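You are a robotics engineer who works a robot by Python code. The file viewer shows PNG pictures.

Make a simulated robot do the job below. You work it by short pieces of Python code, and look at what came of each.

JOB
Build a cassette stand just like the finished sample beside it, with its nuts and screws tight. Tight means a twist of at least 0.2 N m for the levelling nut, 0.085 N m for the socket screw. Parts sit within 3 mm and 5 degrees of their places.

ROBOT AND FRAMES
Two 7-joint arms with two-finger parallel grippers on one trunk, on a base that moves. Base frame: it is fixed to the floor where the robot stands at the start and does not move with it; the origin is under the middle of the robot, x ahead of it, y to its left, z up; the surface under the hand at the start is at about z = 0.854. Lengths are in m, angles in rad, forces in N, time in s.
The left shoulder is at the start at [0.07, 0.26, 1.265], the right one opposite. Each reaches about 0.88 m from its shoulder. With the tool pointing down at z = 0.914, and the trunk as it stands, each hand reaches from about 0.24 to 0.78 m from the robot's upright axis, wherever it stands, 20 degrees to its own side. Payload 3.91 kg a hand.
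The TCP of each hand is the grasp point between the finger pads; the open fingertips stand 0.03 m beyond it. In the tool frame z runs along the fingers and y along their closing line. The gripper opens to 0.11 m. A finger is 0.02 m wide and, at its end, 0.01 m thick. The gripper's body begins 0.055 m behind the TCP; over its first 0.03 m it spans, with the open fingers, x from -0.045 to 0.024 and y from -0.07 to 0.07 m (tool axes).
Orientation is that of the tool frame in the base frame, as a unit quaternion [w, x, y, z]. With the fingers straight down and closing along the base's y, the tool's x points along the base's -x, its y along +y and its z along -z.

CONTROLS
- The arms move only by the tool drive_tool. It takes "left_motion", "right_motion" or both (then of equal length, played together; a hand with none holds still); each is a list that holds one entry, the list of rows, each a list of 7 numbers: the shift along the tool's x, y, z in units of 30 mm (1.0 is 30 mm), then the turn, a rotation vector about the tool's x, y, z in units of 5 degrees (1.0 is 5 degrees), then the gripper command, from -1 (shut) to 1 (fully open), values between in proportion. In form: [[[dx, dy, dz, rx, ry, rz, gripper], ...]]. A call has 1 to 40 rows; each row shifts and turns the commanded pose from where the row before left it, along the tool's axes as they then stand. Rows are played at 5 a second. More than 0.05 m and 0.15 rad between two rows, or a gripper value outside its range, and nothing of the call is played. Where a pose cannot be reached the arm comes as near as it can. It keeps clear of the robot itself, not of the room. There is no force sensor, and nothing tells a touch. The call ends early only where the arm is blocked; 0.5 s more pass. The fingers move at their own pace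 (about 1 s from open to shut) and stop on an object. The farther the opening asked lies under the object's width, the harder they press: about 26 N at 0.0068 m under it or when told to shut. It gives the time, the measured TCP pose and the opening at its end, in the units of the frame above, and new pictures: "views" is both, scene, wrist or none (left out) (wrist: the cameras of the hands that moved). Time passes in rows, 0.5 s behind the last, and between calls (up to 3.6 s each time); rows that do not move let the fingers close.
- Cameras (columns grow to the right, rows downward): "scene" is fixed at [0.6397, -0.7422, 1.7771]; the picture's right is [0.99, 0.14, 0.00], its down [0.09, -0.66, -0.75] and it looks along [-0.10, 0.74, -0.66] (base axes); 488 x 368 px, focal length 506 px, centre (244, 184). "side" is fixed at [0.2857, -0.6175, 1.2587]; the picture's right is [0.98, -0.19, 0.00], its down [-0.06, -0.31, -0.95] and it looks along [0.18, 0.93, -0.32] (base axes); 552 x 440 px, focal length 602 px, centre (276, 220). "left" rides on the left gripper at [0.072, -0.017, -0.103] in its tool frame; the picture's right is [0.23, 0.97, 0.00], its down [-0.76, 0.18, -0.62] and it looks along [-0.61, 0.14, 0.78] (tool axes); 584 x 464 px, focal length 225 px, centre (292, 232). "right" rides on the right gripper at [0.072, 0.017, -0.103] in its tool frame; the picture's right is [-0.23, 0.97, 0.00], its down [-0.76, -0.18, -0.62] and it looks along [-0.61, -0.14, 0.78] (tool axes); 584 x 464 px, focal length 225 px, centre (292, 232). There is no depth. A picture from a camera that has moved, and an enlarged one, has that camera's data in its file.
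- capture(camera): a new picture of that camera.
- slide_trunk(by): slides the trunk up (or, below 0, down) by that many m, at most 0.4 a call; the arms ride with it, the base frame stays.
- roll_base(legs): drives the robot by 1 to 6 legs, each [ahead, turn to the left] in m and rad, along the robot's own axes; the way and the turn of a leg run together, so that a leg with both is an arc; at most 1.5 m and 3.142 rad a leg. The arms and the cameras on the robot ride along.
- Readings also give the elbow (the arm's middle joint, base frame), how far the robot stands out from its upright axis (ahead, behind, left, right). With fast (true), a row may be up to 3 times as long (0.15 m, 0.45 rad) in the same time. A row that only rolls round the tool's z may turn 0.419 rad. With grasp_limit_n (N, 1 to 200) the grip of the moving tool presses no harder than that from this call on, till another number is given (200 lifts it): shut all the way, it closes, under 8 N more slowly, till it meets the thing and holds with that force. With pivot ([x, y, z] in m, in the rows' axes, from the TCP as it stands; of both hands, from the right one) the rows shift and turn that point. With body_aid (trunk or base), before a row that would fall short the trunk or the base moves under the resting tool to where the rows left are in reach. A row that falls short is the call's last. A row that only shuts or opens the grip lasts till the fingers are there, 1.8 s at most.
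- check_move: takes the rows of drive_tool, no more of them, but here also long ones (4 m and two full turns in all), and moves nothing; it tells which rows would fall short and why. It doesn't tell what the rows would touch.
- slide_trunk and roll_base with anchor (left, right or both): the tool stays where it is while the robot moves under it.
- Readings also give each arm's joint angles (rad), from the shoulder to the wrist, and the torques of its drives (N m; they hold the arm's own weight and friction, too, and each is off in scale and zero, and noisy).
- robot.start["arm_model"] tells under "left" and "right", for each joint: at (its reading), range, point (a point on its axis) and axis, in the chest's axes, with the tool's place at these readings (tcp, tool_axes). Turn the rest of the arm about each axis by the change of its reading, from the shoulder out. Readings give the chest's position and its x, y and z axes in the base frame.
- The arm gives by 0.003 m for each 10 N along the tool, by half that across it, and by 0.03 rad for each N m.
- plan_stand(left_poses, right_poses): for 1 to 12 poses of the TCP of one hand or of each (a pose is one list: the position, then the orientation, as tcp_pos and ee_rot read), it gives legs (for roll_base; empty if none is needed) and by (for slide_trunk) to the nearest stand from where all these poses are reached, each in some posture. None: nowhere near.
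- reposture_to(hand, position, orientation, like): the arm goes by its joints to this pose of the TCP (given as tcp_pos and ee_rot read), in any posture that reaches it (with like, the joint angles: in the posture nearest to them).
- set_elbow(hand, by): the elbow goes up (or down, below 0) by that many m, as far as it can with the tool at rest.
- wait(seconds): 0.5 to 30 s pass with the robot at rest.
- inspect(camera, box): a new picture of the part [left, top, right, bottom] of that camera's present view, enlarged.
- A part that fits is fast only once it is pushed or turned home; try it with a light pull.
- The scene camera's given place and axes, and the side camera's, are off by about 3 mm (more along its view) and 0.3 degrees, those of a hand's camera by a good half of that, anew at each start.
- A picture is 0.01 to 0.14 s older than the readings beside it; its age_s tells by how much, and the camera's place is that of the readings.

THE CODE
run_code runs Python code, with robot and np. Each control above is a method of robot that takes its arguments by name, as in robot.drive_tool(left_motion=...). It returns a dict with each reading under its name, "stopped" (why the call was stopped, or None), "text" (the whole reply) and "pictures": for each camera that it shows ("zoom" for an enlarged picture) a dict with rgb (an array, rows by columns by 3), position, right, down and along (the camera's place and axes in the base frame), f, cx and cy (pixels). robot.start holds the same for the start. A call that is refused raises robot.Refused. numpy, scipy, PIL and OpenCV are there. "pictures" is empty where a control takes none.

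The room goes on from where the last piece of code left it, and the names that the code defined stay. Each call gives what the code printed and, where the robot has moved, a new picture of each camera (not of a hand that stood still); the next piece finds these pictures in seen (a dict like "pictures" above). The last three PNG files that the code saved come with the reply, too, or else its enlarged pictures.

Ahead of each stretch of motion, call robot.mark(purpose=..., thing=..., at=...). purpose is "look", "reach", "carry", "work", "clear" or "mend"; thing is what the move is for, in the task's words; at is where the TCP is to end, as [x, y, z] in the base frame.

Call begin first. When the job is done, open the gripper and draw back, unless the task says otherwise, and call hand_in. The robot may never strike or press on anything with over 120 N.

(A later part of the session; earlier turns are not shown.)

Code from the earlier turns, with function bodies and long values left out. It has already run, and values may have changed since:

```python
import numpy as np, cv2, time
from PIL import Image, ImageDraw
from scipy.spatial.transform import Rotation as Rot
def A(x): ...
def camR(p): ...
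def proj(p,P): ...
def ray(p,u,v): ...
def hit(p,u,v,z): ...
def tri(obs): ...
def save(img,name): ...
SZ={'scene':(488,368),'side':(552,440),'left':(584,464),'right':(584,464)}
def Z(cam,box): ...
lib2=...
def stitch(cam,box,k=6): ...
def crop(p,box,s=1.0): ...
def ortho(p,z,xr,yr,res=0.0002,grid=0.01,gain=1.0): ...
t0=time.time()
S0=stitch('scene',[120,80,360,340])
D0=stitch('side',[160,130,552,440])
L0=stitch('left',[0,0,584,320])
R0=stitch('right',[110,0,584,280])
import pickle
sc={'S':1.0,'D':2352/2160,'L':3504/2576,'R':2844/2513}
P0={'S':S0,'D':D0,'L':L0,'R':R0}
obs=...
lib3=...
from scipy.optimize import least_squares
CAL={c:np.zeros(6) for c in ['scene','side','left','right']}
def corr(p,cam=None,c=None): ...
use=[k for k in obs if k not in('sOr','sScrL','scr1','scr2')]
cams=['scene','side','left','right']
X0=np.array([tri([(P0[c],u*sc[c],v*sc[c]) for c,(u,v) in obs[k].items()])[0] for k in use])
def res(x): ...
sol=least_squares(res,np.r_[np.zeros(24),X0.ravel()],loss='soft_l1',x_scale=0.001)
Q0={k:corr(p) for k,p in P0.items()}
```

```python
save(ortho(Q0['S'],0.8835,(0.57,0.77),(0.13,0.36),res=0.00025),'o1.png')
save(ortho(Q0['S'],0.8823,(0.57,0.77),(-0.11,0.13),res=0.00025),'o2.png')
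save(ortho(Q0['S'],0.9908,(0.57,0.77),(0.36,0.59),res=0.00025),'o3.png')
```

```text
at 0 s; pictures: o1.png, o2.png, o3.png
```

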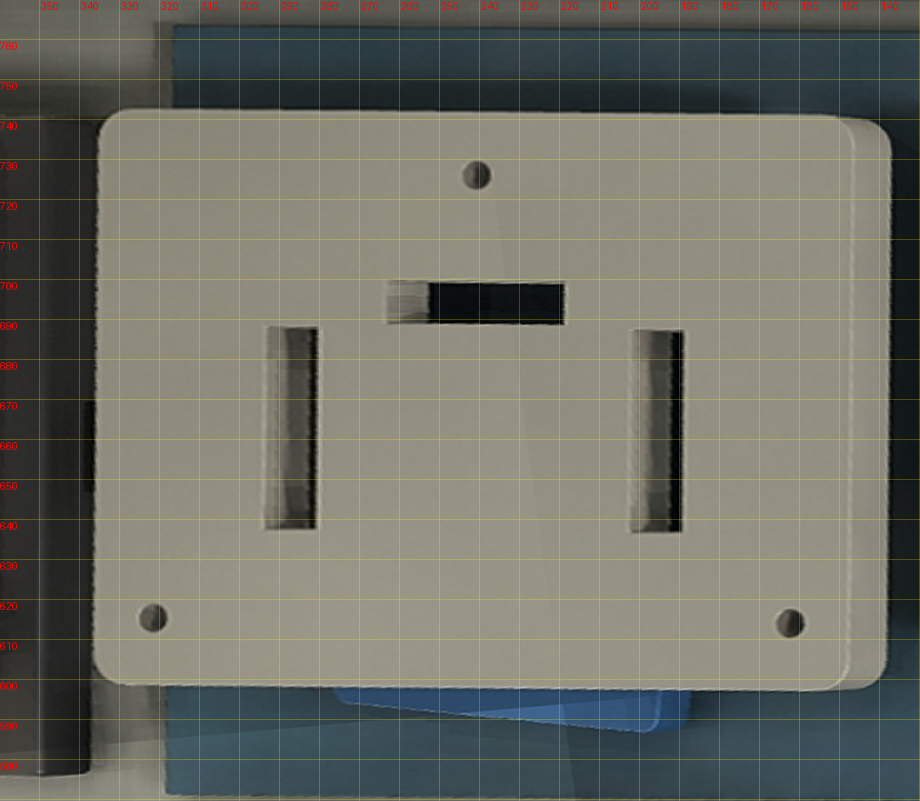

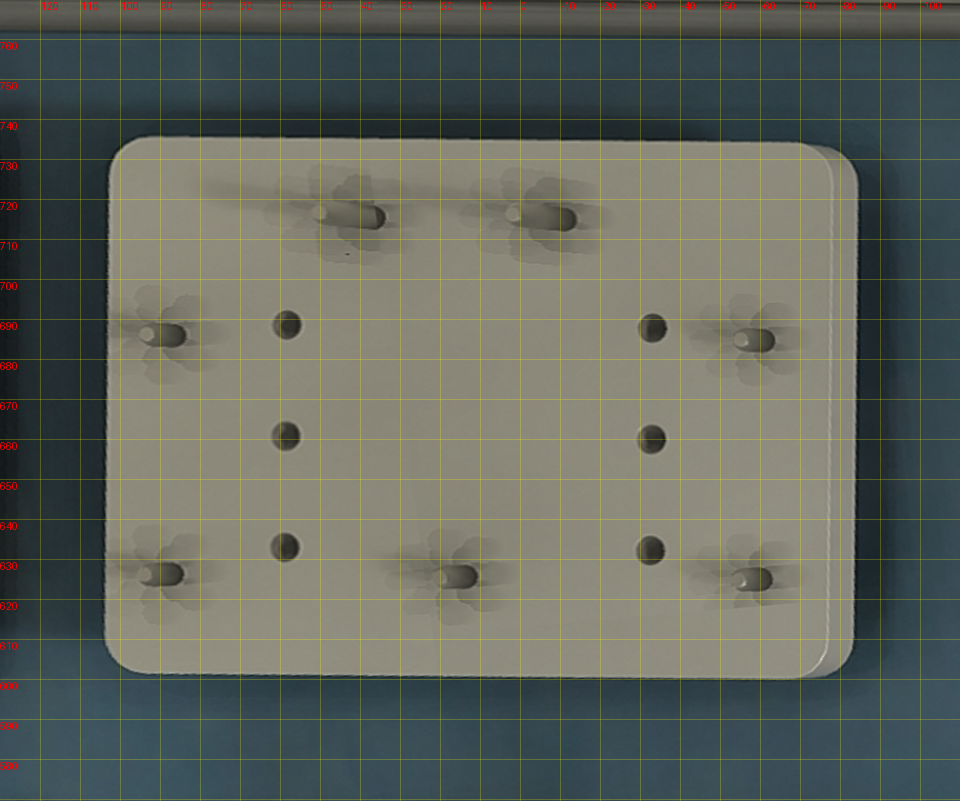

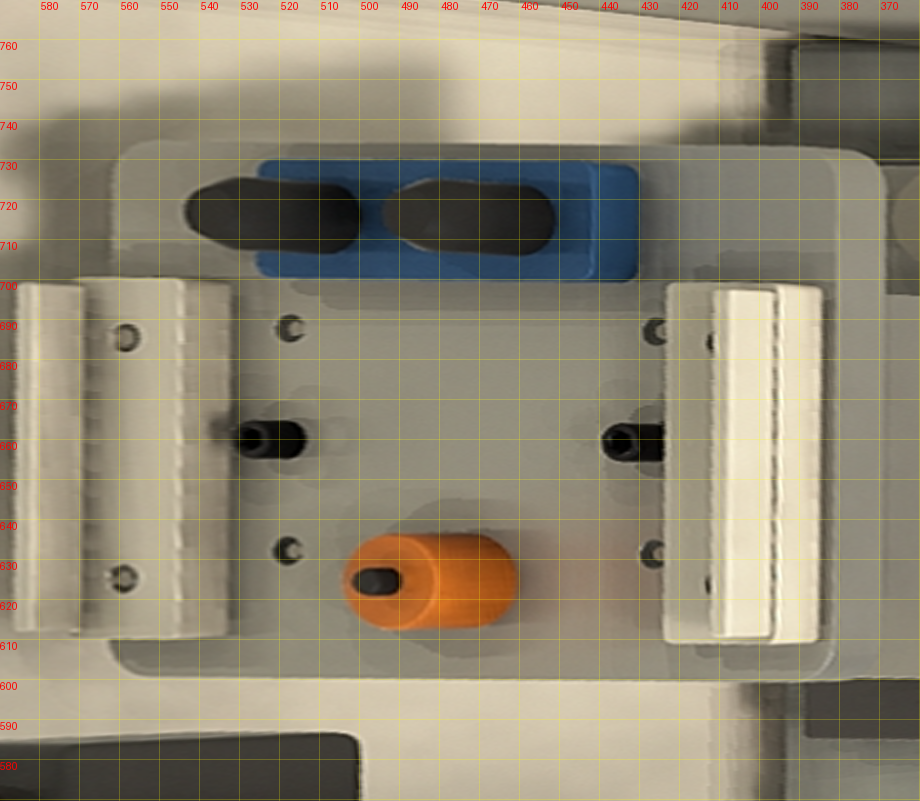

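```python
def T(**o):
    X,e=tri([(Q0[c],u*sc[c],v*sc[c]) for c,(u,v) in o.items()]); return np.round(X*1000,1),e
def H(c,u,v,z): return np.round(hit(Q0[c],u*sc[c],v*sc[c],z)*1000,1)
print('spr1 top',T(S=(787,437),D=(659,582),L=(1839,482)))
print('spr2 top',T(S=(805,391),D=(650,545),L=(1943,530)))
print('spr3 top',T(S=(803,266),D=(556,453),L=(2284,567)))
print('stud base',T(S=(724,696),D=(765,819),R=(1925,570)))
print('studR base',T(D=(415,975),R=(1638,52)))
print('base corner far-left top',T(S=(798,560),D=(757,690),L=(1560,465),R=(2340,552)))
print('base corner near-right top',T(S=(350,821),D=(283,1021)))
print('studL',H('D',346,635,0.8986))
print('nutB',H('D',284,647,0.8707))
print('orange',H('D',254,487,0.871))
print('cap R top',T(S=(318,934),D=(338,1134)))
print('railF hole1',T(S=(710,319),L=(2257,367)))
print('white pins',T(S=(622,260),D=(299,484)),T(S=(606,310),D=(310,522),L=(2449,110)),T(D=(321,564),L=(2300,51)))
print('wall1 pins',T(S=(608,798),D=(859,724),R=(1303,784)),T(S=(752,813),D=(1092,708),R=(1316,1040)))
print('wall2 pins',T(S=(579,912),D=(929,831),R=(996,857)),T(S=(729,928),D=(1178,812),R=(1046,1093)))
print('wall1 top corner',T(S=(577,818),D=(813,770),R=(1262,721)))
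print('wall2 top corner',T(S=(546,935),D=(881,881),R=(955,793)))
print('wall2 bot corner',T(S=(555,1092),D=(871,1250),R=(957,673)))
print('web top',T(S=(618,1042),D=(1108,969),R=(790,993)),T(S=(643,1044),D=(1152,965),R=(803,1028)),T(S=(579,1213),D=(1243,1162),R=(470,1059)))
print('web bot',T(S=(586,1365),D=(1216,1576),R=(567,902)))
print('sample base', T(S=(934,515),D=(906,630),R=(2366,752)))
print('top pins', T(S=(984,1069),D=(1542,1060),L=(432,614)),T(S=(1224,1033),D=(1847,952),L=(570,893)))
save(ortho(Q0['L'],0.8633,(0.33,0.54),(0.35,0.60),res=0.00025),'o1.png')
save(ortho(Q0['R'],0.867,(0.30,0.56),(-0.18,0.12),res=0.0003),'o2.png')
```

```text
spr1 top (array([498.5, 412.2, 872.7]), [0.7, 0.22, 0.51])
spr2 top (array([502.9, 450. , 872.6]), [0.69, 0.29, 0.47])
spr3 top (array([488.5, 558.6, 872.2]), [0.33, 0.14, 0.47])
stud base (array([493.8, 235.7, 863.9]), [0.62, 0.23, 0.78])
studR base (array([382. , 157.3, 863.6]), [0.38, 0.38])
base corner far-left top (array([513.9, 333.5, 863.4]), [0.69, 0.19, 0.52, 0.78])
base corner near-right top (array([346.1, 137.1, 863.7]), [0.85, 0.85])
studL [382.3 315.  898.6]
nutB [368.9 380.2 870.7]
orange [373.4 542.9 871. ]
cap R top (array([351.6,  63.4, 872.4]), [0.26, 0.26])
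railF hole1 (array([446.4, 512.3, 867.3]), [0.06, 0.06])
white pins (array([391.8, 563. , 864.3]), [0.16, 0.16]) (array([391.1, 516.5, 865.1]), [0.46, 0.14, 0.36]) (array([390.4, 472. , 865. ]), [0.03, 0.03])
wall1 pins (array([473.7,  64.4, 964.9]), [0.38, 0.26, 0.51]) (array([529.6,  63.9, 964.9]), [0.12, 0.11, 0.06])
wall2 pins (array([473.6,   4.8, 964.8]), [0.2, 0.21, 0.07]) (array([529.2,   4.2, 964.9]), [0.23, 0.27, 0.08])
wall1 top corner (array([462.3,  59.3, 957.1]), [0.55, 0.57, 0.4])
wall2 top corner (array([ 4.620e+02, -8.000e-01,  9.568e+02]), [0.24, 0.4, 0.32])
wall2 bot corner (array([ 4.616e+02, -7.000e-01,  8.675e+02]), [0.45, 0.15, 0.33])
web top (array([496.6, -46.6, 955.4]), [0.41, 0.4, 0.21]) (array([505.6, -46.5, 955.5]), [0.28, 0.22, 0.12]) (array([ 495.9, -123. ,  955.2]), [0.4, 0.36, 0.17])
web bot (array([ 495.5, -123.3,  867.9]), [0.3, 0.29, 0.02])
sample base (array([572.8, 368.9, 864.4]), [3.3, 1.71, 4.77])
top pins (array([624.8,  13.2, 890.2]), [0.68, 0.24, 0.85]) (array([714.4,  37.3, 897.2]), [0.49, 0.86, 1.29])
at 0 s; pictures: o1.png, o2.png
```

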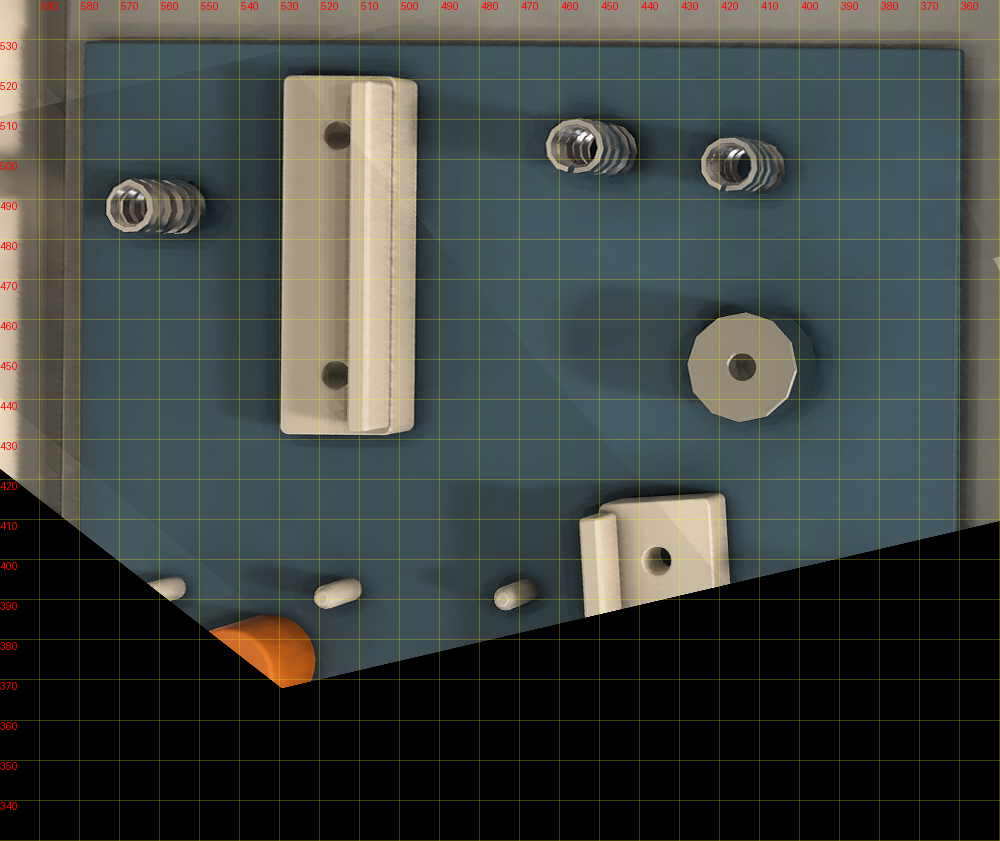

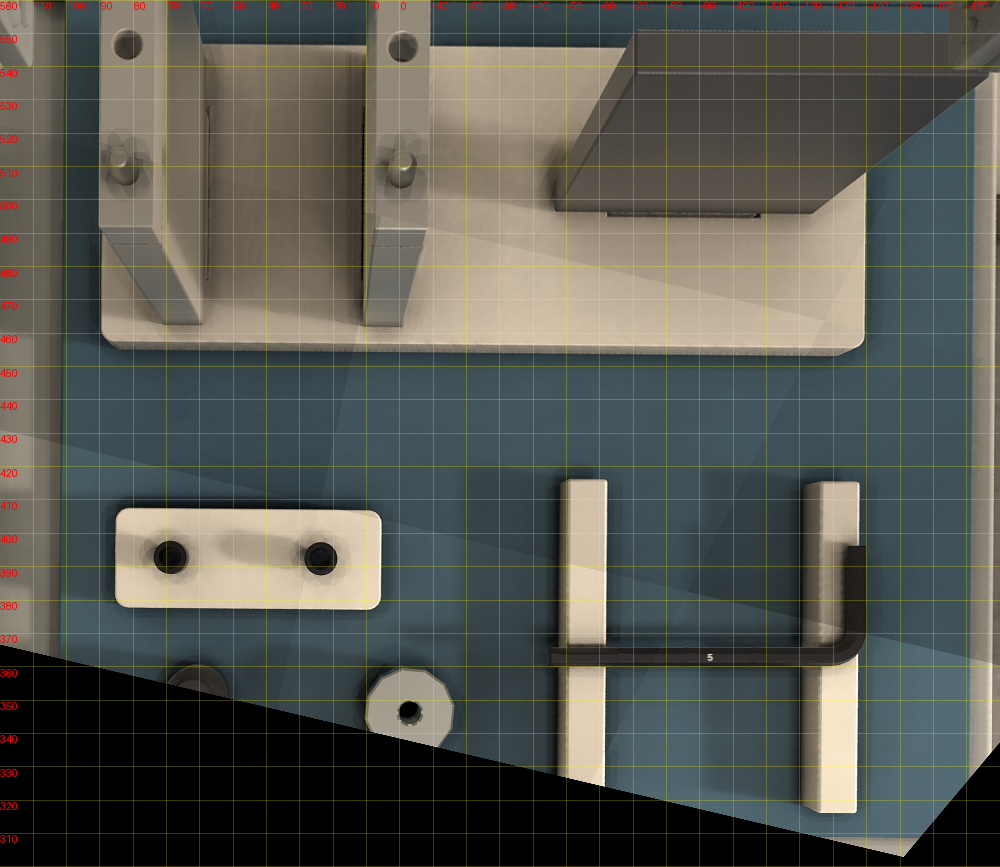

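```python
def vline(obsl):
    M=np.zeros((2,2)); b=np.zeros(2)
    for p,u,v in obsl:
        o,d=ray(p,u,v); n=A([-d[1],d[0]]); n/=np.linalg.norm(n); M+=np.outer(n,n); b+=n*(n@o[:2])
    return np.linalg.solve(M,b)
print('corner',vline([(Q0['S'],1413,20),(Q0['S'],1390,150),(Q0['D'],1274*sc['D'],20*sc['D']),(Q0['D'],1253*sc['D'],330*sc['D'])]))
print('table corner', H('S',1360,305,0.853), H('D',8,505,0.853))
S1=stitch('scene',[60,0,400,130],k=4); S1['cam']='scene'
D1=stitch('side',[0,0,440,240],k=4); D1['cam']='side'
save(S1['rgb'],'S1.png'); save(D1['rgb'],'D1.png')
```

```text
corner [0.78400885 0.60622301]
table corner [779.2 589.4 853. ] [284.4 592.5 853. ]
at 0 s; pictures: S1.png, D1.png
```

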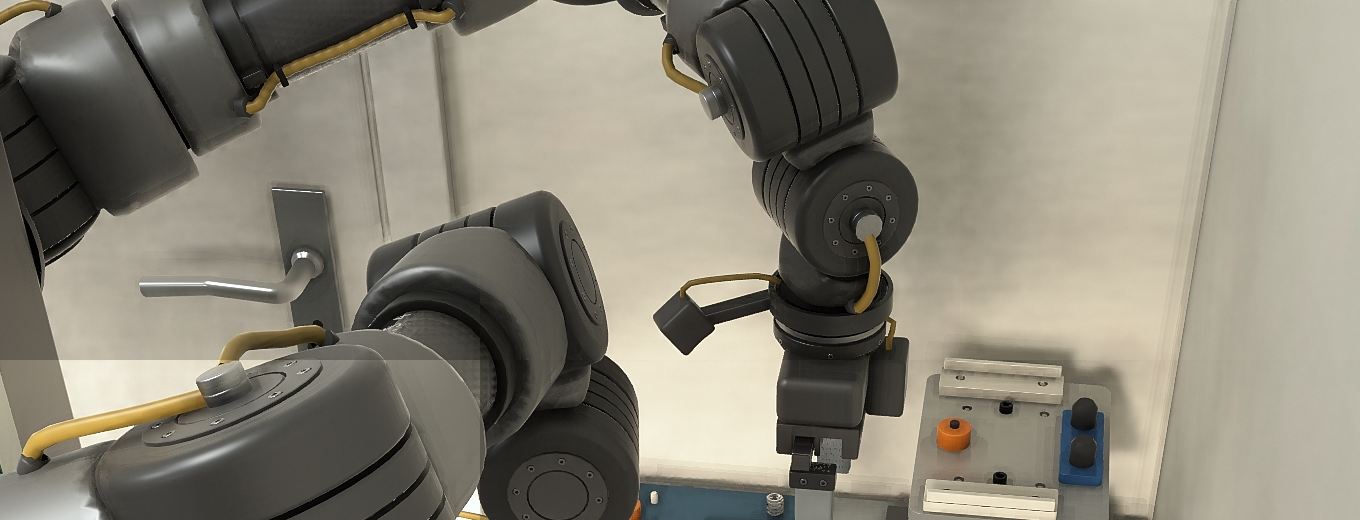

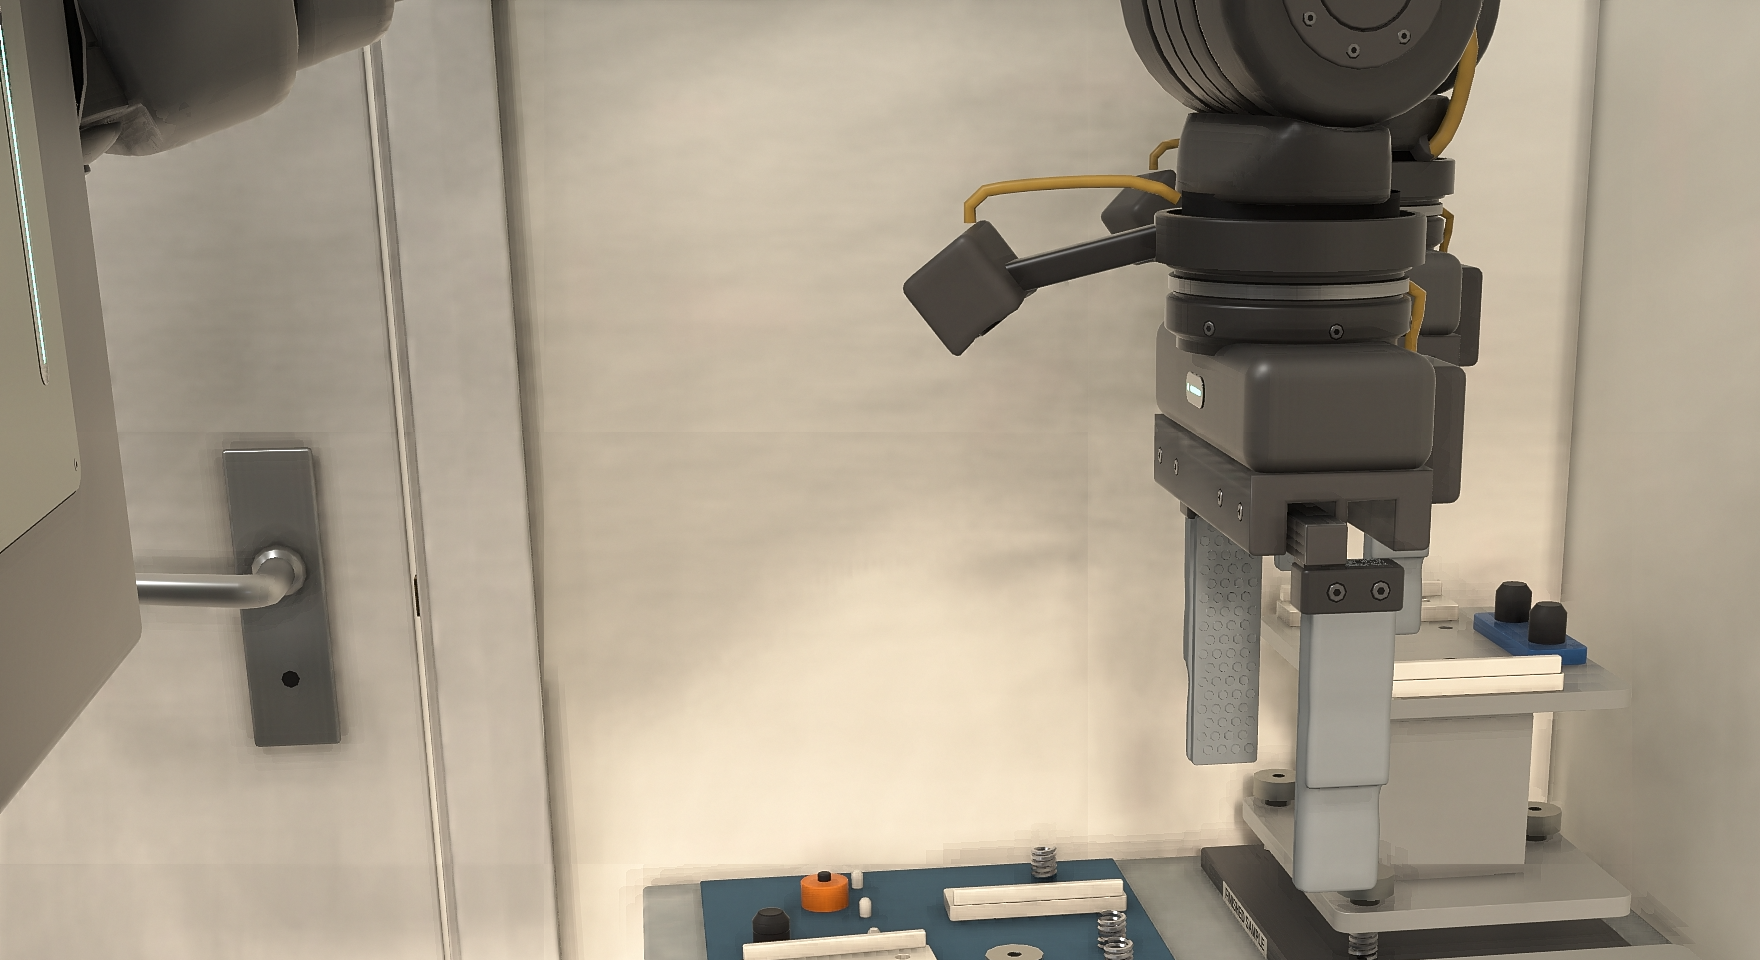

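```python
lib4=r'''
AM=robot.start['arm_model']
R0d=np.array([[-1,0,0],[0,1,0],[0,0,-1.]])
def Rz(d): return Rot.from_euler('z',d,degrees=True).as_matrix()
def Rx(d): return Rot.from_euler('x',d,degrees=True).as_matrix()
def Ry(d): return Rot.from_euler('y',d,degrees=True).as_matrix()
def ori(yaw=0,rx=0,ry=0):
    """tool down, yawed about z, then leaned about base x / y"""
    return Ry(ry)@Rx(rx)@Rz(yaw)@R0d
def q2R(q): return Rot.from_quat([q[1],q[2],q[3],q[0]]).as_matrix()
def R2q(R):
    x,y,z,w=Rot.from_matrix(R).as_quat(); return [w,x,y,z]
def fk(h,q,chest=(0.0002,0.0004,1.2647)):
    m=AM[h]; R=np.eye(3); t=np.zeros(3); pts=[]; axs=[]
    for i in range(7):
        p=A(m['point'][i]); a=A(m['axis'][i]); a=a/np.linalg.norm(a)
        pts.append(R@p+t+A(chest)); axs.append(R@a)
        Ri=Rot.from_rotvec(a*(q[i]-m['at'][i])).as_matrix()
        t=R@(p-Ri@p)+t; R=R@Ri
    return R@A(m['tcp'])+t+A(chest), R@A(m['tool_axes']).T, A(pts), A(axs)
def jac(h,q,chest=(0.0002,0.0004,1.2647)):
    p,R,pts,axs=fk(h,q,chest)
    return np.vstack([np.cross(axs,p-pts).T,axs.T]),p,R,pts
def ik(h,p,R,q0,chest=(0.0002,0.0004,1.2647),n=60):
    q=A(q0).copy(); lo,hi=A(AM[h]['range']).T
    for _ in range(n):
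        J,pp,RR,_p=jac(h,q,chest)
        e=np.r_[A(p)-pp,Rot.from_matrix(R@RR.T).as_rotvec()]
        if np.linalg.norm(e)<1e-6: break
        free=np.ones(7,bool)
        for _k in range(3):
            Jf=J*free
            dq=Jf.T@np.linalg.solve(Jf@Jf.T+1e-5*np.eye(6),e)
            bad=((q>=hi-1e-6)&(dq>0))|((q<=lo+1e-6)&(dq<0))
            if not bad.any(): break
            free&=~bad
        s=min(1,0.2/max(1e-9,np.abs(dq).max()))
        q=np.clip(q+s*dq,lo,hi)
    return q,np.linalg.norm(e)
def family(h,p,R,q0,chest=(0.0002,0.0004,1.2647),step=0.1,n=30):
    q,e=ik(h,p,R,q0,chest,200); lo,hi=A(AM[h]['range']).T
    if e>1e-4: return []
    out=[q]
    for sg in (1,-1):
        qq=q.copy(); prev=None; L=[]
        for _ in range(n):
            J=jac(h,qq,chest)[0]; v=np.linalg.svd(J)[2][-1]
            if prev is None: v=v*np.sign(v[1])*sg
            elif v@prev<0: v=-v
            prev=v; q2=qq+step*v
            if (q2<lo).any() or (q2>hi).any(): break
            q2,e=ik(h,p,R,q2,chest)
            if e>1e-4: break
            qq=q2; L.append(qq)
        out=out+L if sg==1 else L[::-1]+out
    return out
'''
open('lib4.py','w').write(lib4); exec(lib4)
qL=A(robot.start['left_joint angles']); qR=A(robot.start['right_joint angles'])
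print(fk('left',qL)[:3])
np.set_printoptions(suppress=True,linewidth=160,precision=4)
for name,p,R in [('spr1',[.4985,.412,.889],ori()),('spr3',[.4885,.5586,.889],ori()),('spr3 tilt',[.4885,.5586,.889],ori(0,20)),('orange',[.373,.543,.889],ori(0,15))]:
    print(name)
    F=family('left',p,R,qL)
    for q in F[::3]:
        pts=fk('left',q)[2]
        print(np.round(q,2),'elbow',np.round(pts[3],3),'w5',np.round(pts[4],3),'w6',np.round(pts[5],3))
```

```text
(array([0.55328312, 0.26036614, 1.09449129]), array([[-9.99999770e-01,  2.33657717e-04, -6.74824250e-04],
       [ 2.33351722e-04,  9.99999888e-01,  4.68309113e-04],
       [ 6.74953596e-04,  4.68131536e-04, -9.99999673e-01]]), array([[0.0699    , 0.188     , 1.2648    ],
       [0.0699    , 0.2604    , 1.2648    ],
       [0.16043249, 0.31975352, 1.29919474],
       [0.38919252, 0.43283288, 1.37659369],
       [0.53331193, 0.24925999, 1.35859117],
       [0.55339234, 0.26029616, 1.28449124],
       [0.55336073, 0.26031642, 1.22949125]]))
spr1
[ 1.84  0.76 -2.53  1.71 -0.79  0.09  2.47] elbow [0.354 0.507 1.316] w5 [0.493 0.407 1.156] w6 [0.498 0.412 1.079]
[ 1.74  0.83 -2.32  1.69 -0.94  0.05  2.4 ] elbow [0.342 0.524 1.291] w5 [0.496 0.41  1.156] w6 [0.498 0.412 1.079]
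[ 1.63  0.88 -2.1   1.67 -1.09 -0.01  2.35] elbow [0.332 0.535 1.265] w5 [0.499 0.413 1.157] w6 [0.498 0.412 1.079]
[ 1.5   0.92 -1.88  1.65 -1.22 -0.07  2.3 ] elbow [0.323 0.542 1.239] w5 [0.502 0.416 1.156] w6 [0.498 0.412 1.079]
[ 1.37  0.93 -1.65  1.63 -1.34 -0.13  2.26] elbow [0.316 0.545 1.213] w5 [0.505 0.42  1.156] w6 [0.498 0.412 1.079]
[ 1.24  0.93 -1.42  1.61 -1.46 -0.2   2.22] elbow [0.31  0.544 1.187] w5 [0.508 0.424 1.155] w6 [0.498 0.412 1.079]
spr3
[ 1.83  0.97 -2.55  1.44 -0.83  0.24  2.05] elbow [0.297 0.563 1.299] w5 [0.48  0.542 1.154] w6 [0.488 0.559 1.079]
[ 1.73  1.03 -2.33  1.41 -0.97  0.18  1.98] elbow [0.286 0.572 1.279] w5 [0.483 0.546 1.155] w6 [0.488 0.559 1.079]
[ 1.62  1.07 -2.1   1.38 -1.09  0.11  1.91] elbow [0.277 0.578 1.259] w5 [0.486 0.55  1.156] w6 [0.488 0.559 1.079]
[ 1.49  1.09 -1.87  1.35 -1.2   0.04  1.85] elbow [0.27  0.582 1.24 ] w5 [0.488 0.555 1.156] w6 [0.488 0.559 1.079]
[ 1.36  1.1  -1.64  1.33 -1.3  -0.03  1.8 ] elbow [0.265 0.583 1.221] w5 [0.489 0.561 1.157] w6 [0.488 0.559 1.079]
[ 1.23  1.09 -1.41  1.3  -1.39 -0.11  1.75] elbow [0.261 0.582 1.202] w5 [0.49  0.567 1.156] w6 [0.488 0.559 1.079]
spr3 tilt
[ 1.81  0.84 -2.56  1.56 -0.99 -0.1   2.26] elbow [0.333 0.532 1.302] w5 [0.493 0.473 1.142] w6 [0.488 0.494 1.068]
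[ 1.71  0.92 -2.34  1.53 -1.12 -0.17  2.19] elbow [0.319 0.547 1.279] w5 [0.496 0.478 1.143] w6 [0.488 0.494 1.068]
[ 1.6   0.97 -2.11  1.51 -1.24 -0.25  2.14] elbow [0.307 0.557 1.256] w5 [0.499 0.483 1.144] w6 [0.488 0.494 1.068]
[ 1.48  1.   -1.88  1.48 -1.35 -0.32  2.09] elbow [0.297 0.563 1.234] w5 [0.501 0.489 1.144] w6 [0.488 0.494 1.068]
[ 1.34  1.01 -1.65  1.46 -1.44 -0.4   2.04] elbow [0.29  0.565 1.211] w5 [0.502 0.495 1.144] w6 [0.488 0.494 1.068]
orange
[ 1.89  1.15 -2.53  1.96 -1.08 -0.31  2.31] elbow [0.241 0.598 1.295] w5 [0.389 0.491 1.148] w6 [0.373 0.494 1.073]
[ 1.75  1.21 -2.3   1.95 -1.19 -0.34  2.29] elbow [0.227 0.606 1.273] w5 [0.39  0.494 1.148] w6 [0.373 0.494 1.073]
[ 1.59  1.25 -2.07  1.94 -1.29 -0.36  2.27] elbow [0.216 0.611 1.253] w5 [0.391 0.496 1.148] w6 [0.373 0.494 1.073]
[ 1.42  1.27 -1.84  1.93 -1.37 -0.39  2.25] elbow [0.208 0.613 1.236] w5 [0.391 0.497 1.148] w6 [0.373 0.494 1.073]
[ 1.25  1.28 -1.61  1.92 -1.44 -0.41  2.24] elbow [0.201 0.614 1.22 ] w5 [0.392 0.499 1.147] w6 [0.373 0.494 1.073]
at 0 s; pictures: none, as the robot has not moved
```

```python
rng=np.random.default_rng(0)
def allsol(h,p,R,chest,n=25):
    lo,hi=A(AM[h]['range']).T; S=[]
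    for _ in range(n):
        q0=rng.uniform(lo,hi)
        q,e=ik(h,p,R,q0,chest,80)
        if e<1e-4: S.append(q)
    return S
for dz in (0.08,0.16):
  ch=(0,0,1.2647+dz)
  for name,p,R in [('spr1',[.4985,.412,.889],ori()),('spr3 tilt',[.4885,.5586,.889],ori(0,12)),('orange',[.373,.543,.889],ori(0,10)),('studF top',[.437,.236,1.04],ori())]:
    print(dz,name)
    F=family('left',p,R,qL,ch,n=60)
    for q in F[::5]+F[-1:]:
        pts=fk('left',q,ch)[2]
        print(np.round(q,2),'elbow',np.round(pts[3],3),'w5',np.round(pts[4],3))
```

```text
0.08 spr1
[ 1.64  0.69 -2.55  1.56 -0.64  0.06  2.45] elbow [0.374 0.487 1.341] w5 [0.495 0.409 1.156]
[ 1.49  0.8  -2.2   1.53 -0.88 -0.03  2.31] elbow [0.349 0.514 1.305] w5 [0.5   0.414 1.157]
[ 1.3   0.86 -1.83  1.49 -1.09 -0.14  2.19] elbow [0.327 0.527 1.265] w5 [0.505 0.421 1.156]
[ 1.1   0.87 -1.45  1.45 -1.28 -0.27  2.09] elbow [0.309 0.529 1.226] w5 [0.509 0.43  1.154]
[ 0.9   0.83 -1.07  1.4  -1.46 -0.42  2.  ] elbow [0.295 0.521 1.185] w5 [0.512 0.441 1.15 ]
[ 0.9   0.83 -1.07  1.4  -1.46 -0.42  2.  ] elbow [0.295 0.521 1.185] w5 [0.512 0.441 1.15 ]
0.08 spr3 tilt
[ 1.6   0.84 -2.53  1.37 -0.76  0.01  2.17] elbow [0.337 0.529 1.327] w5 [0.488 0.502 1.151]
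[ 1.45  0.93 -2.16  1.32 -0.97 -0.11  2.02] elbow [0.312 0.548 1.297] w5 [0.492 0.51  1.152]
[ 1.25  0.98 -1.78  1.28 -1.13 -0.24  1.89] elbow [0.292 0.557 1.265] w5 [0.494 0.52  1.152]
[ 1.05  0.98 -1.39  1.24 -1.27 -0.38  1.78] elbow [0.277 0.558 1.233] w5 [0.494 0.532 1.151]
[ 0.86  0.95 -1.    1.19 -1.4  -0.56  1.67] elbow [0.264 0.552 1.199] w5 [0.493 0.545 1.148]
[ 0.79  0.92 -0.85  1.17 -1.46 -0.63  1.63] elbow [0.261 0.547 1.186] w5 [0.491 0.551 1.146]
0.08 orange
[ 1.66  1.1  -2.54  1.78 -0.78 -0.27  2.19] elbow [0.259 0.589 1.335] w5 [0.385 0.513 1.153]
[ 1.43  1.19 -2.16  1.76 -0.96 -0.33  2.11] elbow [0.229 0.602 1.305] w5 [0.386 0.518 1.152]
[ 1.16  1.23 -1.77  1.74 -1.1  -0.38  2.05] elbow [0.209 0.607 1.278] w5 [0.386 0.523 1.151]
[ 0.88  1.24 -1.38  1.73 -1.22 -0.44  2.  ] elbow [0.192 0.607 1.252] w5 [0.387 0.527 1.151]
[ 0.61  1.2  -0.99  1.71 -1.34 -0.5   1.95] elbow [0.177 0.603 1.223] w5 [0.387 0.532 1.149]
[ 0.47  1.16 -0.75  1.69 -1.44 -0.56  1.92] elbow [0.168 0.598 1.202] w5 [0.387 0.537 1.148]
0.08 studF top
0.16 spr1
[ 1.42  0.62 -2.51  1.35 -0.54  0.07  2.4 ] elbow [0.38  0.466 1.352] w5 [0.494 0.408 1.156]
[ 1.28  0.72 -2.15  1.31 -0.77 -0.03  2.21] elbow [0.354 0.49  1.323] w5 [0.5   0.414 1.157]
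[ 1.12  0.77 -1.78  1.26 -0.97 -0.15  2.05] elbow [0.33  0.502 1.29 ] w5 [0.504 0.423 1.156]
[ 0.94  0.78 -1.4   1.22 -1.13 -0.31  1.91] elbow [0.308 0.503 1.256] w5 [0.506 0.434 1.153]
[ 0.77  0.74 -1.02  1.17 -1.28 -0.49  1.76] elbow [0.288 0.495 1.222] w5 [0.505 0.448 1.148]
[ 0.63  0.66 -0.65  1.12 -1.4  -0.71  1.62] elbow [0.273 0.476 1.188] w5 [0.501 0.462 1.138]
[ 0.59  0.62 -0.51  1.1  -1.44 -0.8   1.57] elbow [0.268 0.467 1.175] w5 [0.498 0.468 1.133]
0.16 spr3 tilt
[ 1.37  0.73 -2.54  1.14 -0.6   0.07  2.19] elbow [0.353 0.499 1.343] w5 [0.485 0.499 1.15 ]
[ 1.25  0.81 -2.18  1.1  -0.8  -0.05  1.99] elbow [0.328 0.518 1.32 ] w5 [0.49  0.506 1.151]
[ 1.1   0.86 -1.8   1.05 -0.95 -0.19  1.8 ] elbow [0.307 0.527 1.295] w5 [0.492 0.517 1.152]
[ 0.93  0.87 -1.41  1.   -1.07 -0.36  1.63] elbow [0.287 0.529 1.268] w5 [0.49  0.531 1.152]
[ 0.77  0.84 -1.03  0.96 -1.16 -0.55  1.47] elbow [0.27  0.525 1.241] w5 [0.484 0.545 1.148]
[ 0.63  0.78 -0.65  0.93 -1.22 -0.77  1.29] elbow [0.255 0.514 1.212] w5 [0.474 0.558 1.14 ]
[ 0.52  0.7  -0.28  0.93 -1.22 -1.    1.09] elbow [0.242 0.497 1.183] w5 [0.458 0.567 1.128]
[ 0.43  0.59  0.04  0.97 -1.15 -1.23  0.84] elbow [0.229 0.472 1.154] w5 [0.439 0.567 1.111]
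[ 0.37  0.48  0.27  1.05 -0.95 -1.4   0.52] elbow [0.218 0.443 1.127] w5 [0.422 0.553 1.096]
[ 0.33  0.4   0.35  1.14 -0.64 -1.48  0.17] elbow [0.208 0.418 1.109] w5 [0.412 0.53  1.084]
[ 0.31  0.35  0.35  1.19 -0.28 -1.51 -0.17] elbow [0.204 0.4   1.099] w5 [0.412 0.506 1.077]
[ 0.31  0.32  0.31  1.2   0.1  -1.52 -0.49] elbow [0.208 0.387 1.095] w5 [0.42  0.482 1.071]
[ 0.35  0.29  0.28  1.17  0.47 -1.5  -0.82] elbow [0.22  0.376 1.096] w5 [0.436 0.462 1.068]
[ 0.41  0.25  0.28  1.09  0.81 -1.45 -1.17] elbow [0.243 0.363 1.103] w5 [0.458 0.448 1.069]
[ 0.41  0.25  0.28  1.09  0.81 -1.45 -1.17] elbow [0.243 0.363 1.103] w5 [0.458 0.448 1.069]
0.16 orange
[ 1.41  0.96 -2.56  1.58 -0.56 -0.24  2.19] elbow [0.293 0.561 1.363] w5 [0.384 0.512 1.153]
[ 1.23  1.07 -2.18  1.56 -0.74 -0.31  2.06] elbow [0.256 0.579 1.339] w5 [0.384 0.518 1.153]
[ 0.99  1.12 -1.79  1.54 -0.88 -0.38  1.95] elbow [0.227 0.587 1.314] w5 [0.384 0.524 1.152]
[ 0.74  1.13 -1.39  1.52 -1.   -0.46  1.85] elbow [0.202 0.588 1.288] w5 [0.383 0.531 1.15 ]
[ 0.5   1.09 -1.    1.49 -1.13 -0.56  1.75] elbow [0.179 0.583 1.259] w5 [0.38  0.538 1.148]
[ 0.29  1.   -0.61  1.46 -1.26 -0.68  1.64] elbow [0.157 0.57  1.223] w5 [0.376 0.548 1.144]
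[ 0.16  0.86 -0.23  1.42 -1.41 -0.86  1.51] elbow [0.14  0.543 1.182] w5 [0.369 0.559 1.136]
[ 0.15  0.83 -0.16  1.41 -1.44 -0.9   1.48] elbow [0.138 0.536 1.173] w5 [0.367 0.561 1.134]
0.16 studF top
[ 1.71  0.49 -2.3   2.02 -0.92 -0.16  3.  ] elbow [0.414 0.419 1.451] w5 [0.449 0.238 1.307]
[ 1.51  0.6  -1.96  2.   -1.2  -0.21  2.94] elbow [0.398 0.449 1.394] w5 [0.453 0.239 1.306]
[ 1.34  0.63 -1.68  1.98 -1.42 -0.27  2.91] elbow [0.384 0.459 1.347] w5 [0.457 0.241 1.305]
at 0 s; pictures: none, as the robot has not moved
```

```python
def loc(stand,p,R):
    bx,by,th=stand; M=Rz(-th)
    return M@(A(p)-A([bx,by,0])),M@R
def evalstand(stand,dz,poses,h='left'):
    ch=(0,0,1.2647+dz); out=[]
    for name,p,R in poses:
        pl,Rl=loc(stand,p,R)
        F=family(h,pl,Rl,A([1.5,0.6,-2.1,1.4,-0.9,0,2.2 if h=='left' else -2.2]),ch,step=0.15,n=12)
        if not F: out.append('%s:--'%name); continue
        ys=[(Rz(stand[2])@fk(h,q,ch)[2][3])[1]+stand[1] for q in F if q[2]<-1.0]
        q=F[len(F)//3]
        out.append('%s:%.2f-%.2f(j4 %.1f j7 %.1f)'%(name,min(ys) if ys else -1,max(ys) if ys else -1,q[3],q[6]))
    return out
poses=[('spr1',[.4985,.412,.889],ori()),('spr3',[.4885,.5586,.889],ori(0,14)),('orange',[.373,.543,.889],ori(0,10)),('capL',[.345,.48,.889],ori()),('nutB',[.369,.38,.889],ori()),
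('nutR',[.346,-.003,.889],ori(-30)),('web',[.5,-.085,1.0],ori(-90)),('lowP',[.665,.241,.905],ori()),('topP',[.668,.025,.913],ori(-76)),('top',[.39,.236,1.06],ori(-30)),('studR',[.382,.156,.93],ori(-30))]
for st in [(0,-0.10,0),(0,-0.13,8),(-0.17,0,-40),(-0.03,-0.12,0)]:
    for dz in (0.0,0.08,0.16):
        print(st,dz,*evalstand(st,dz,poses))
r=robot.inspect(camera='scene',box=[0,200,220,368])
```

```text
(0, -0.1, 0) 0.0 spr1:0.45-0.47(j4 1.5 j7 2.1) spr3:0.46-0.48(j4 1.2 j7 1.7) orange:0.52-0.53(j4 1.6 j7 1.8) capL:0.53-0.53(j4 1.8 j7 1.9) nutB:0.50-0.52(j4 2.0 j7 2.3) nutR:-- web:0.05-0.14(j4 1.7 j7 1.8) lowP:0.25-0.26(j4 0.8 j7 2.1) topP:0.03-0.11(j4 0.7 j7 1.1) top:0.41-0.45(j4 2.4 j7 2.4) studR:0.32-0.39(j4 2.3 j7 2.6)
(0, -0.1, 0) 0.08 spr1:0.43-0.46(j4 1.3 j7 2.0) spr3:0.44-0.46(j4 1.0 j7 1.7) orange:0.51-0.52(j4 1.5 j7 1.8) capL:0.52-0.53(j4 1.7 j7 1.8) nutB:0.49-0.51(j4 1.8 j7 2.2) nutR:0.11-0.22(j4 2.0 j7 2.9) web:0.06-0.14(j4 1.6 j7 1.7) lowP:0.17-0.23(j4 0.3 j7 1.9) topP:0.06-0.08(j4 0.3 j7 1.1) top:0.41-0.45(j4 2.3 j7 2.4) studR:0.31-0.38(j4 2.1 j7 2.5)
(0, -0.1, 0) 0.16 spr1:0.40-0.42(j4 1.1 j7 1.9) spr3:0.41-0.41(j4 0.7 j7 1.6) orange:0.48-0.50(j4 1.3 j7 1.7) capL:0.49-0.51(j4 1.5 j7 1.8) nutB:0.47-0.49(j4 1.6 j7 2.0) nutR:0.13-0.23(j4 1.8 j7 2.7) web:0.06-0.13(j4 1.4 j7 1.6) lowP:-- topP:-- top:0.41-0.45(j4 2.2 j7 2.3) studR:0.31-0.38(j4 1.9 j7 2.3)
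(0, -0.13, 8) 0.0 spr1:0.40-0.43(j4 1.2 j7 2.0) spr3:0.41-0.43(j4 0.8 j7 1.5) orange:0.48-0.50(j4 1.4 j7 1.7) capL:0.50-0.50(j4 1.6 j7 1.8) nutB:0.47-0.49(j4 1.8 j7 2.2) nutR:0.11-0.22(j4 2.1 j7 2.9) web:0.04-0.13(j4 1.6 j7 1.6) lowP:-- topP:-- top:0.37-0.43(j4 2.2 j7 2.3) studR:0.30-0.38(j4 2.2 j7 2.5)
(0, -0.13, 8) 0.08 spr1:0.39-0.41(j4 1.0 j7 1.8) spr3:0.38-0.39(j4 0.5 j7 1.5) orange:0.47-0.48(j4 1.3 j7 1.7) capL:0.48-0.49(j4 1.5 j7 1.7) nutB:0.45-0.48(j4 1.7 j7 2.1) nutR:0.12-0.23(j4 1.9 j7 2.7) web:0.05-0.13(j4 1.5 j7 1.6) lowP:-- topP:-- top:0.38-0.43(j4 2.1 j7 2.2) studR:0.30-0.37(j4 2.0 j7 2.3)
(0, -0.13, 8) 0.16 spr1:0.35-0.36(j4 0.7 j7 1.8) spr3:-- orange:0.44-0.46(j4 1.0 j7 1.6) capL:0.46-0.47(j4 1.3 j7 1.7) nutB:0.43-0.45(j4 1.5 j7 2.0) nutR:0.14-0.23(j4 1.7 j7 2.5) web:0.05-0.12(j4 1.3 j7 1.4) lowP:-- topP:-- top:0.39-0.43(j4 2.0 j7 2.1) studR:0.30-0.36(j4 1.8 j7 2.2)
(-0.17, 0, -40) 0.0 spr1:0.44-0.46(j4 1.4 j7 2.0) spr3:0.44-0.46(j4 1.1 j7 1.8) orange:0.45-0.52(j4 1.6 j7 2.0) capL:0.45-0.52(j4 1.8 j7 2.1) nutB:0.44-0.51(j4 2.0 j7 2.3) nutR:0.15-0.21(j4 2.1 j7 3.0) web:0.10-0.14(j4 1.6 j7 1.6) lowP:0.16-0.23(j4 0.3 j7 1.9) topP:0.04-0.08(j4 0.3 j7 1.0) top:-1.00--1.00(j4 2.3 j7 2.4) studR:0.37-0.38(j4 2.2 j7 2.5)
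(-0.17, 0, -40) 0.08 spr1:0.42-0.42(j4 1.3 j7 2.1) spr3:0.41-0.43(j4 1.0 j7 2.0) orange:0.45-0.51(j4 1.5 j7 2.1) capL:0.44-0.52(j4 1.6 j7 2.1) nutB:0.44-0.50(j4 1.8 j7 2.3) nutR:0.12-0.22(j4 2.0 j7 2.8) web:0.08-0.13(j4 1.5 j7 1.5) lowP:0.17-0.21(j4 0.3 j7 2.2) topP:-- top:0.45-0.45(j4 2.2 j7 2.3) studR:0.33-0.38(j4 2.1 j7 2.4)
(-0.17, 0, -40) 0.16 spr1:0.36-0.40(j4 1.0 j7 2.2) spr3:0.37-0.38(j4 0.7 j7 2.2) orange:0.42-0.44(j4 1.3 j7 2.3) capL:0.43-0.44(j4 1.4 j7 2.3) nutB:0.42-0.44(j4 1.6 j7 2.3) nutR:0.10-0.23(j4 1.7 j7 2.6) web:0.07-0.13(j4 1.3 j7 1.4) lowP:-- topP:-- top:0.43-0.44(j4 2.1 j7 2.2) studR:0.29-0.37(j4 1.9 j7 2.3)
(-0.03, -0.12, 0) 0.0 spr1:0.41-0.44(j4 1.3 j7 1.9) spr3:0.42-0.44(j4 0.9 j7 1.6) orange:0.49-0.50(j4 1.4 j7 1.7) capL:0.50-0.51(j4 1.6 j7 1.8) nutB:0.48-0.49(j4 1.9 j7 2.2) nutR:0.11-0.22(j4 2.1 j7 2.9) web:0.06-0.13(j4 1.6 j7 1.7) lowP:0.17-0.20(j4 0.3 j7 2.0) topP:-- top:0.40-0.43(j4 2.2 j7 2.3) studR:0.32-0.38(j4 2.2 j7 2.5)
(-0.03, -0.12, 0) 0.08 spr1:0.39-0.41(j4 1.1 j7 1.9) spr3:0.40-0.40(j4 0.7 j7 1.6) orange:0.47-0.49(j4 1.3 j7 1.7) capL:0.49-0.50(j4 1.5 j7 1.8) nutB:0.46-0.48(j4 1.7 j7 2.1) nutR:0.12-0.23(j4 2.0 j7 2.8) web:0.05-0.13(j4 1.5 j7 1.6) lowP:-- topP:-- top:0.39-0.44(j4 2.2 j7 2.2) studR:0.30-0.38(j4 2.0 j7 2.4)
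(-0.03, -0.12, 0) 0.16 spr1:0.36-0.37(j4 0.8 j7 1.8) spr3:0.33-0.34(j4 0.2 j7 2.0) orange:0.45-0.46(j4 1.1 j7 1.7) capL:0.46-0.48(j4 1.3 j7 1.7) nutB:0.43-0.46(j4 1.5 j7 2.0) nutR:0.13-0.23(j4 1.7 j7 2.6) web:0.06-0.12(j4 1.3 j7 1.4) lowP:-- topP:-- top:0.39-0.43(j4 2.1 j7 2.2) studR:0.30-0.37(j4 1.8 j7 2.2)
at 0 s; pictures: 144_zoom.png
```

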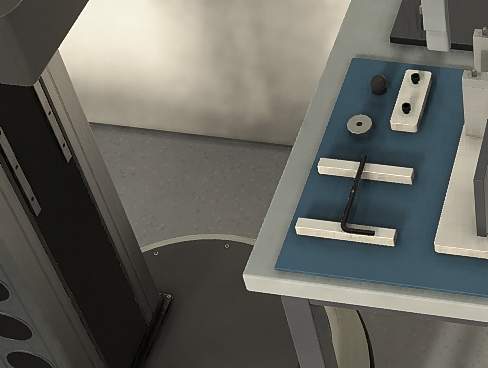

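```python
def showstand(stand,lst,h='left'):
    for name,p,R,dz in lst:
        ch=(0,0,1.2647+dz)
        pl,Rl=loc(stand,p,R)
        F=family(h,pl,Rl,A([1.5,0.6,-2.1,1.4,-0.9,0,2.2]),ch,step=0.15,n=20)
        if not F: print(name,'--'); continue
        s=''
        for q in (F[0],F[len(F)//2],F[-1]):
            e=Rz(stand[2])@fk(h,q,ch)[2][3]+A([stand[0],stand[1],0])
            sv=np.linalg.svd(jac(h,q,ch)[0])[1][-1]
            s+=' | %s e%s %.3f'%(' '.join('%5.2f'%v for v in q),' '.join('%5.2f'%v for v in e[1:]),sv)
        print('%-7s'%name,s)
lst=[(n,p,R,0.12) for n,p,R in poses if n not in('lowP','topP')]+[(n,p,R,0.0) for n,p,R in poses if n in('lowP','topP')]
for st in [(0,-0.12,0),(-0.13,-0.03,-33)]:
    print(st); showstand(st,lst)
# table leg
full=robot.capture(camera='scene')['pictures']['scene']; full['cam']='scene'; F0=corr(full)
z=r['pictures']['zoom']; z['cam']='scene'; z=corr(z)
print(hit(z,243,277,0.853), hit(z,140,245,0.2), hit(z,365,345,0.2), hit(z,140,245,0.1), hit(z,365,345,0.1))
for (u,v) in [(281,296),(310,304),(300,368),(325,368)]:
    print([np.round(hit(z,u,v,zz)[:2],3) for zz in (0.82,0.7,0.6)])
```

```text
(0, -0.12, 0)
spr1     |  1.49  0.81 -2.53  1.22 -0.57  0.24  2.15 e 0.40  1.34 0.127 |  1.01  0.92 -1.42  1.06 -1.15 -0.14  1.65 e 0.42  1.25 0.106 |  0.65  0.76 -0.40  0.90 -1.45 -0.73  1.29 e 0.39  1.18 0.087
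spr3     |  1.36  0.83 -2.54  0.86 -0.61  0.27  1.94 e 0.41  1.30 0.085 |  0.98  0.89 -1.32  0.61 -1.07 -0.25  1.22 e 0.42  1.25 0.057 |  0.61  0.78 -0.10  0.65 -1.02 -1.03  0.58 e 0.40  1.18 0.066
orange   |  1.50  1.13 -2.56  1.35 -0.58 -0.01  1.89 e 0.48  1.35 0.130 |  0.72  1.24 -1.26  1.27 -1.01 -0.26  1.53 e 0.49  1.28 0.128 |  0.18  0.95  0.01  1.14 -1.38 -0.80  1.10 e 0.45  1.17 0.100
capL     |  1.51  1.22 -2.52  1.54 -0.57  0.01  1.90 e 0.49  1.35 0.142 |  0.63  1.31 -1.23  1.48 -0.98 -0.16  1.65 e 0.50  1.29 0.146 |  0.07  1.02 -0.09  1.36 -1.44 -0.53  1.37 e 0.46  1.19 0.114
nutB     |  1.50  1.08 -2.46  1.73 -0.62 -0.16  2.15 e 0.46  1.35 0.169 |  0.82  1.20 -1.42  1.68 -1.04 -0.31  1.95 e 0.48  1.28 0.164 |  0.27  1.03 -0.49  1.62 -1.42 -0.53  1.78 e 0.46  1.19 0.138
nutR     |  1.48  0.02 -2.50  1.95 -0.70 -0.39  2.84 e 0.13  1.33 0.179 |  1.28  0.21 -2.14  1.92 -1.06 -0.47  2.72 e 0.19  1.26 0.158 |  1.04  0.31 -1.75  1.89 -1.40 -0.59  2.62 e 0.23  1.19 0.135
web      |  1.80 -0.16 -2.49  1.58 -0.62  0.22  1.74 e 0.06  1.44 0.165 |  1.58  0.01 -2.06  1.51 -1.08  0.04  1.51 e 0.12  1.38 0.150 |  1.38  0.07 -1.70  1.44 -1.41 -0.17  1.36 e 0.14  1.31 0.137
top      |  1.98  0.85 -2.48  2.23 -0.93 -0.13  2.27 e 0.41  1.47 0.177 |  1.72  0.98 -2.05  2.23 -1.24 -0.14  2.26 e 0.44  1.41 0.164 |  1.50  1.02 -1.72  2.22 -1.43 -0.16  2.25 e 0.45  1.36 0.155
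studR    |  1.60  0.54 -2.49  2.05 -0.71 -0.36  2.39 e 0.32  1.37 0.180 |  1.31  0.72 -1.98  2.03 -1.12 -0.42  2.30 e 0.37  1.30 0.157 |  1.04  0.76 -1.54  2.01 -1.41 -0.49  2.25 e 0.38  1.24 0.140
lowP     |  1.67  0.33 -2.54  0.92 -0.79  0.60  2.36 e 0.25  1.28 0.089 |  1.40  0.31 -1.45  0.35 -1.44 -0.11  1.59 e 0.23  1.21 0.022 |  1.18  0.31 -0.19  0.35 -1.44 -1.27  1.22 e 0.25  1.16 0.054
topP     |  1.68 -0.04 -2.53  0.90 -0.78  0.64  1.40 e 0.11  1.28 0.085 |  1.49 -0.04 -1.91  0.49 -1.34  0.25  0.82 e 0.09  1.22 0.031 |  1.43 -0.22 -2.04  0.05 -1.39  0.42  0.59 e 0.03  1.20 0.033
(-0.13, -0.03, -33)
spr1     |  1.41  1.35 -2.50  1.26 -0.50  0.24  2.22 e 0.40  1.34 0.104 |  0.50  1.39 -1.22  1.19 -0.85  0.09  1.95 e 0.43  1.31 0.108 | -0.06  1.12  0.03  1.03 -1.30 -0.36  1.53 e 0.42  1.22 0.078
spr3     |  1.19  1.33 -2.53  0.95 -0.43  0.31  2.16 e 0.40  1.32 0.075 |  0.40  1.36 -1.23  0.83 -0.83  0.11  1.71 e 0.43  1.29 0.069 | -0.04  1.18 -0.07  0.66 -1.10 -0.38  1.19 e 0.43  1.24 0.047
orange   | -0.88  1.64 -0.52  1.42 -0.26  0.05  2.16 e 0.45  1.37 0.062 |  0.22  1.60 -1.52  1.41 -0.36  0.03  2.09 e 0.46  1.37 0.153 |  1.32  1.63 -2.54  1.41 -0.44  0.01  2.03 e 0.47  1.36 0.079
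capL     | -0.98  1.73 -0.60  1.60  0.02  0.06  2.28 e 0.44  1.39 0.082 |  0.27  1.64 -1.61  1.59 -0.22  0.05  2.13 e 0.47  1.38 0.173 |  1.41  1.72 -2.54  1.58 -0.44  0.02  2.00 e 0.49  1.37 0.086
nutB     | -0.89  1.61 -0.23  1.76 -0.46 -0.15  2.26 e 0.45  1.37 0.037 |  0.30  1.58 -1.37  1.76 -0.51 -0.16  2.24 e 0.46  1.36 0.181 |  1.47  1.59 -2.52  1.76 -0.53 -0.16  2.23 e 0.46  1.36 0.106
nutR     |  1.51  0.52 -2.53  1.94 -0.63 -0.36  2.89 e 0.11  1.34 0.184 |  1.17  0.73 -1.90  1.91 -1.08 -0.47  2.73 e 0.19  1.26 0.157 |  0.83  0.75 -1.35  1.87 -1.42 -0.59  2.64 e 0.23  1.19 0.134
web      |  1.78  0.42 -2.54  1.55 -0.69  0.21  1.71 e 0.07  1.43 0.162 |  1.57  0.57 -2.04  1.49 -1.10  0.04  1.50 e 0.12  1.37 0.148 |  1.31  0.61 -1.51  1.40 -1.44 -0.20  1.35 e 0.14  1.30 0.133
top      |  2.21  1.55 -2.47  2.24 -1.35 -0.15  2.29 e 0.45  1.38 0.113 |  1.05  1.56 -1.30  2.24 -1.38 -0.16  2.29 e 0.45  1.37 0.143 |  0.03  1.51 -0.21  2.24 -1.46 -0.16  2.29 e 0.45  1.36 0.041
studR    |  1.63  1.07 -2.55  2.06 -0.69 -0.35  2.43 e 0.31  1.37 0.178 |  1.01  1.22 -1.64  2.04 -1.10 -0.42  2.34 e 0.37  1.30 0.152 |  0.44  1.15 -0.83  2.01 -1.41 -0.49  2.28 e 0.38  1.23 0.131
lowP     |  1.69  0.90 -2.52  0.90 -0.88  0.55  2.31 e 0.25  1.27 0.085 |  1.44  0.93 -1.81  0.63 -1.30  0.23  1.89 e 0.25  1.22 0.049 |  1.29  0.87 -1.19  0.37 -1.46 -0.22  1.59 e 0.24  1.20 0.026
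topP     |  1.67  0.52 -2.52  0.85 -0.86  0.62  1.35 e 0.11  1.27 0.080 |  1.48  0.51 -1.92  0.49 -1.31  0.30  0.85 e 0.10  1.22 0.031 |  1.41  0.31 -2.10  0.04 -1.37  0.57  0.65 e 0.03  1.19 0.039
[ 0.2787 -0.1896  0.853 ] [-0.1688  0.2368  0.2   ] [0.2516 0.1098 0.2   ] [-0.22    0.2988  0.1   ] [0.2269 0.1638 0.1   ]
[array([ 0.31 , -0.185]), array([ 0.268, -0.116]), array([ 0.234, -0.057])]
[array([ 0.341, -0.19 ]), array([ 0.303, -0.121]), array([ 0.272, -0.063])]
[array([ 0.351, -0.256]), array([ 0.314, -0.195]), array([ 0.284, -0.144])]
[array([ 0.374, -0.253]), array([ 0.34 , -0.191]), array([ 0.312, -0.14 ])]
at 0 s; pictures: none, as the robot has not moved
```

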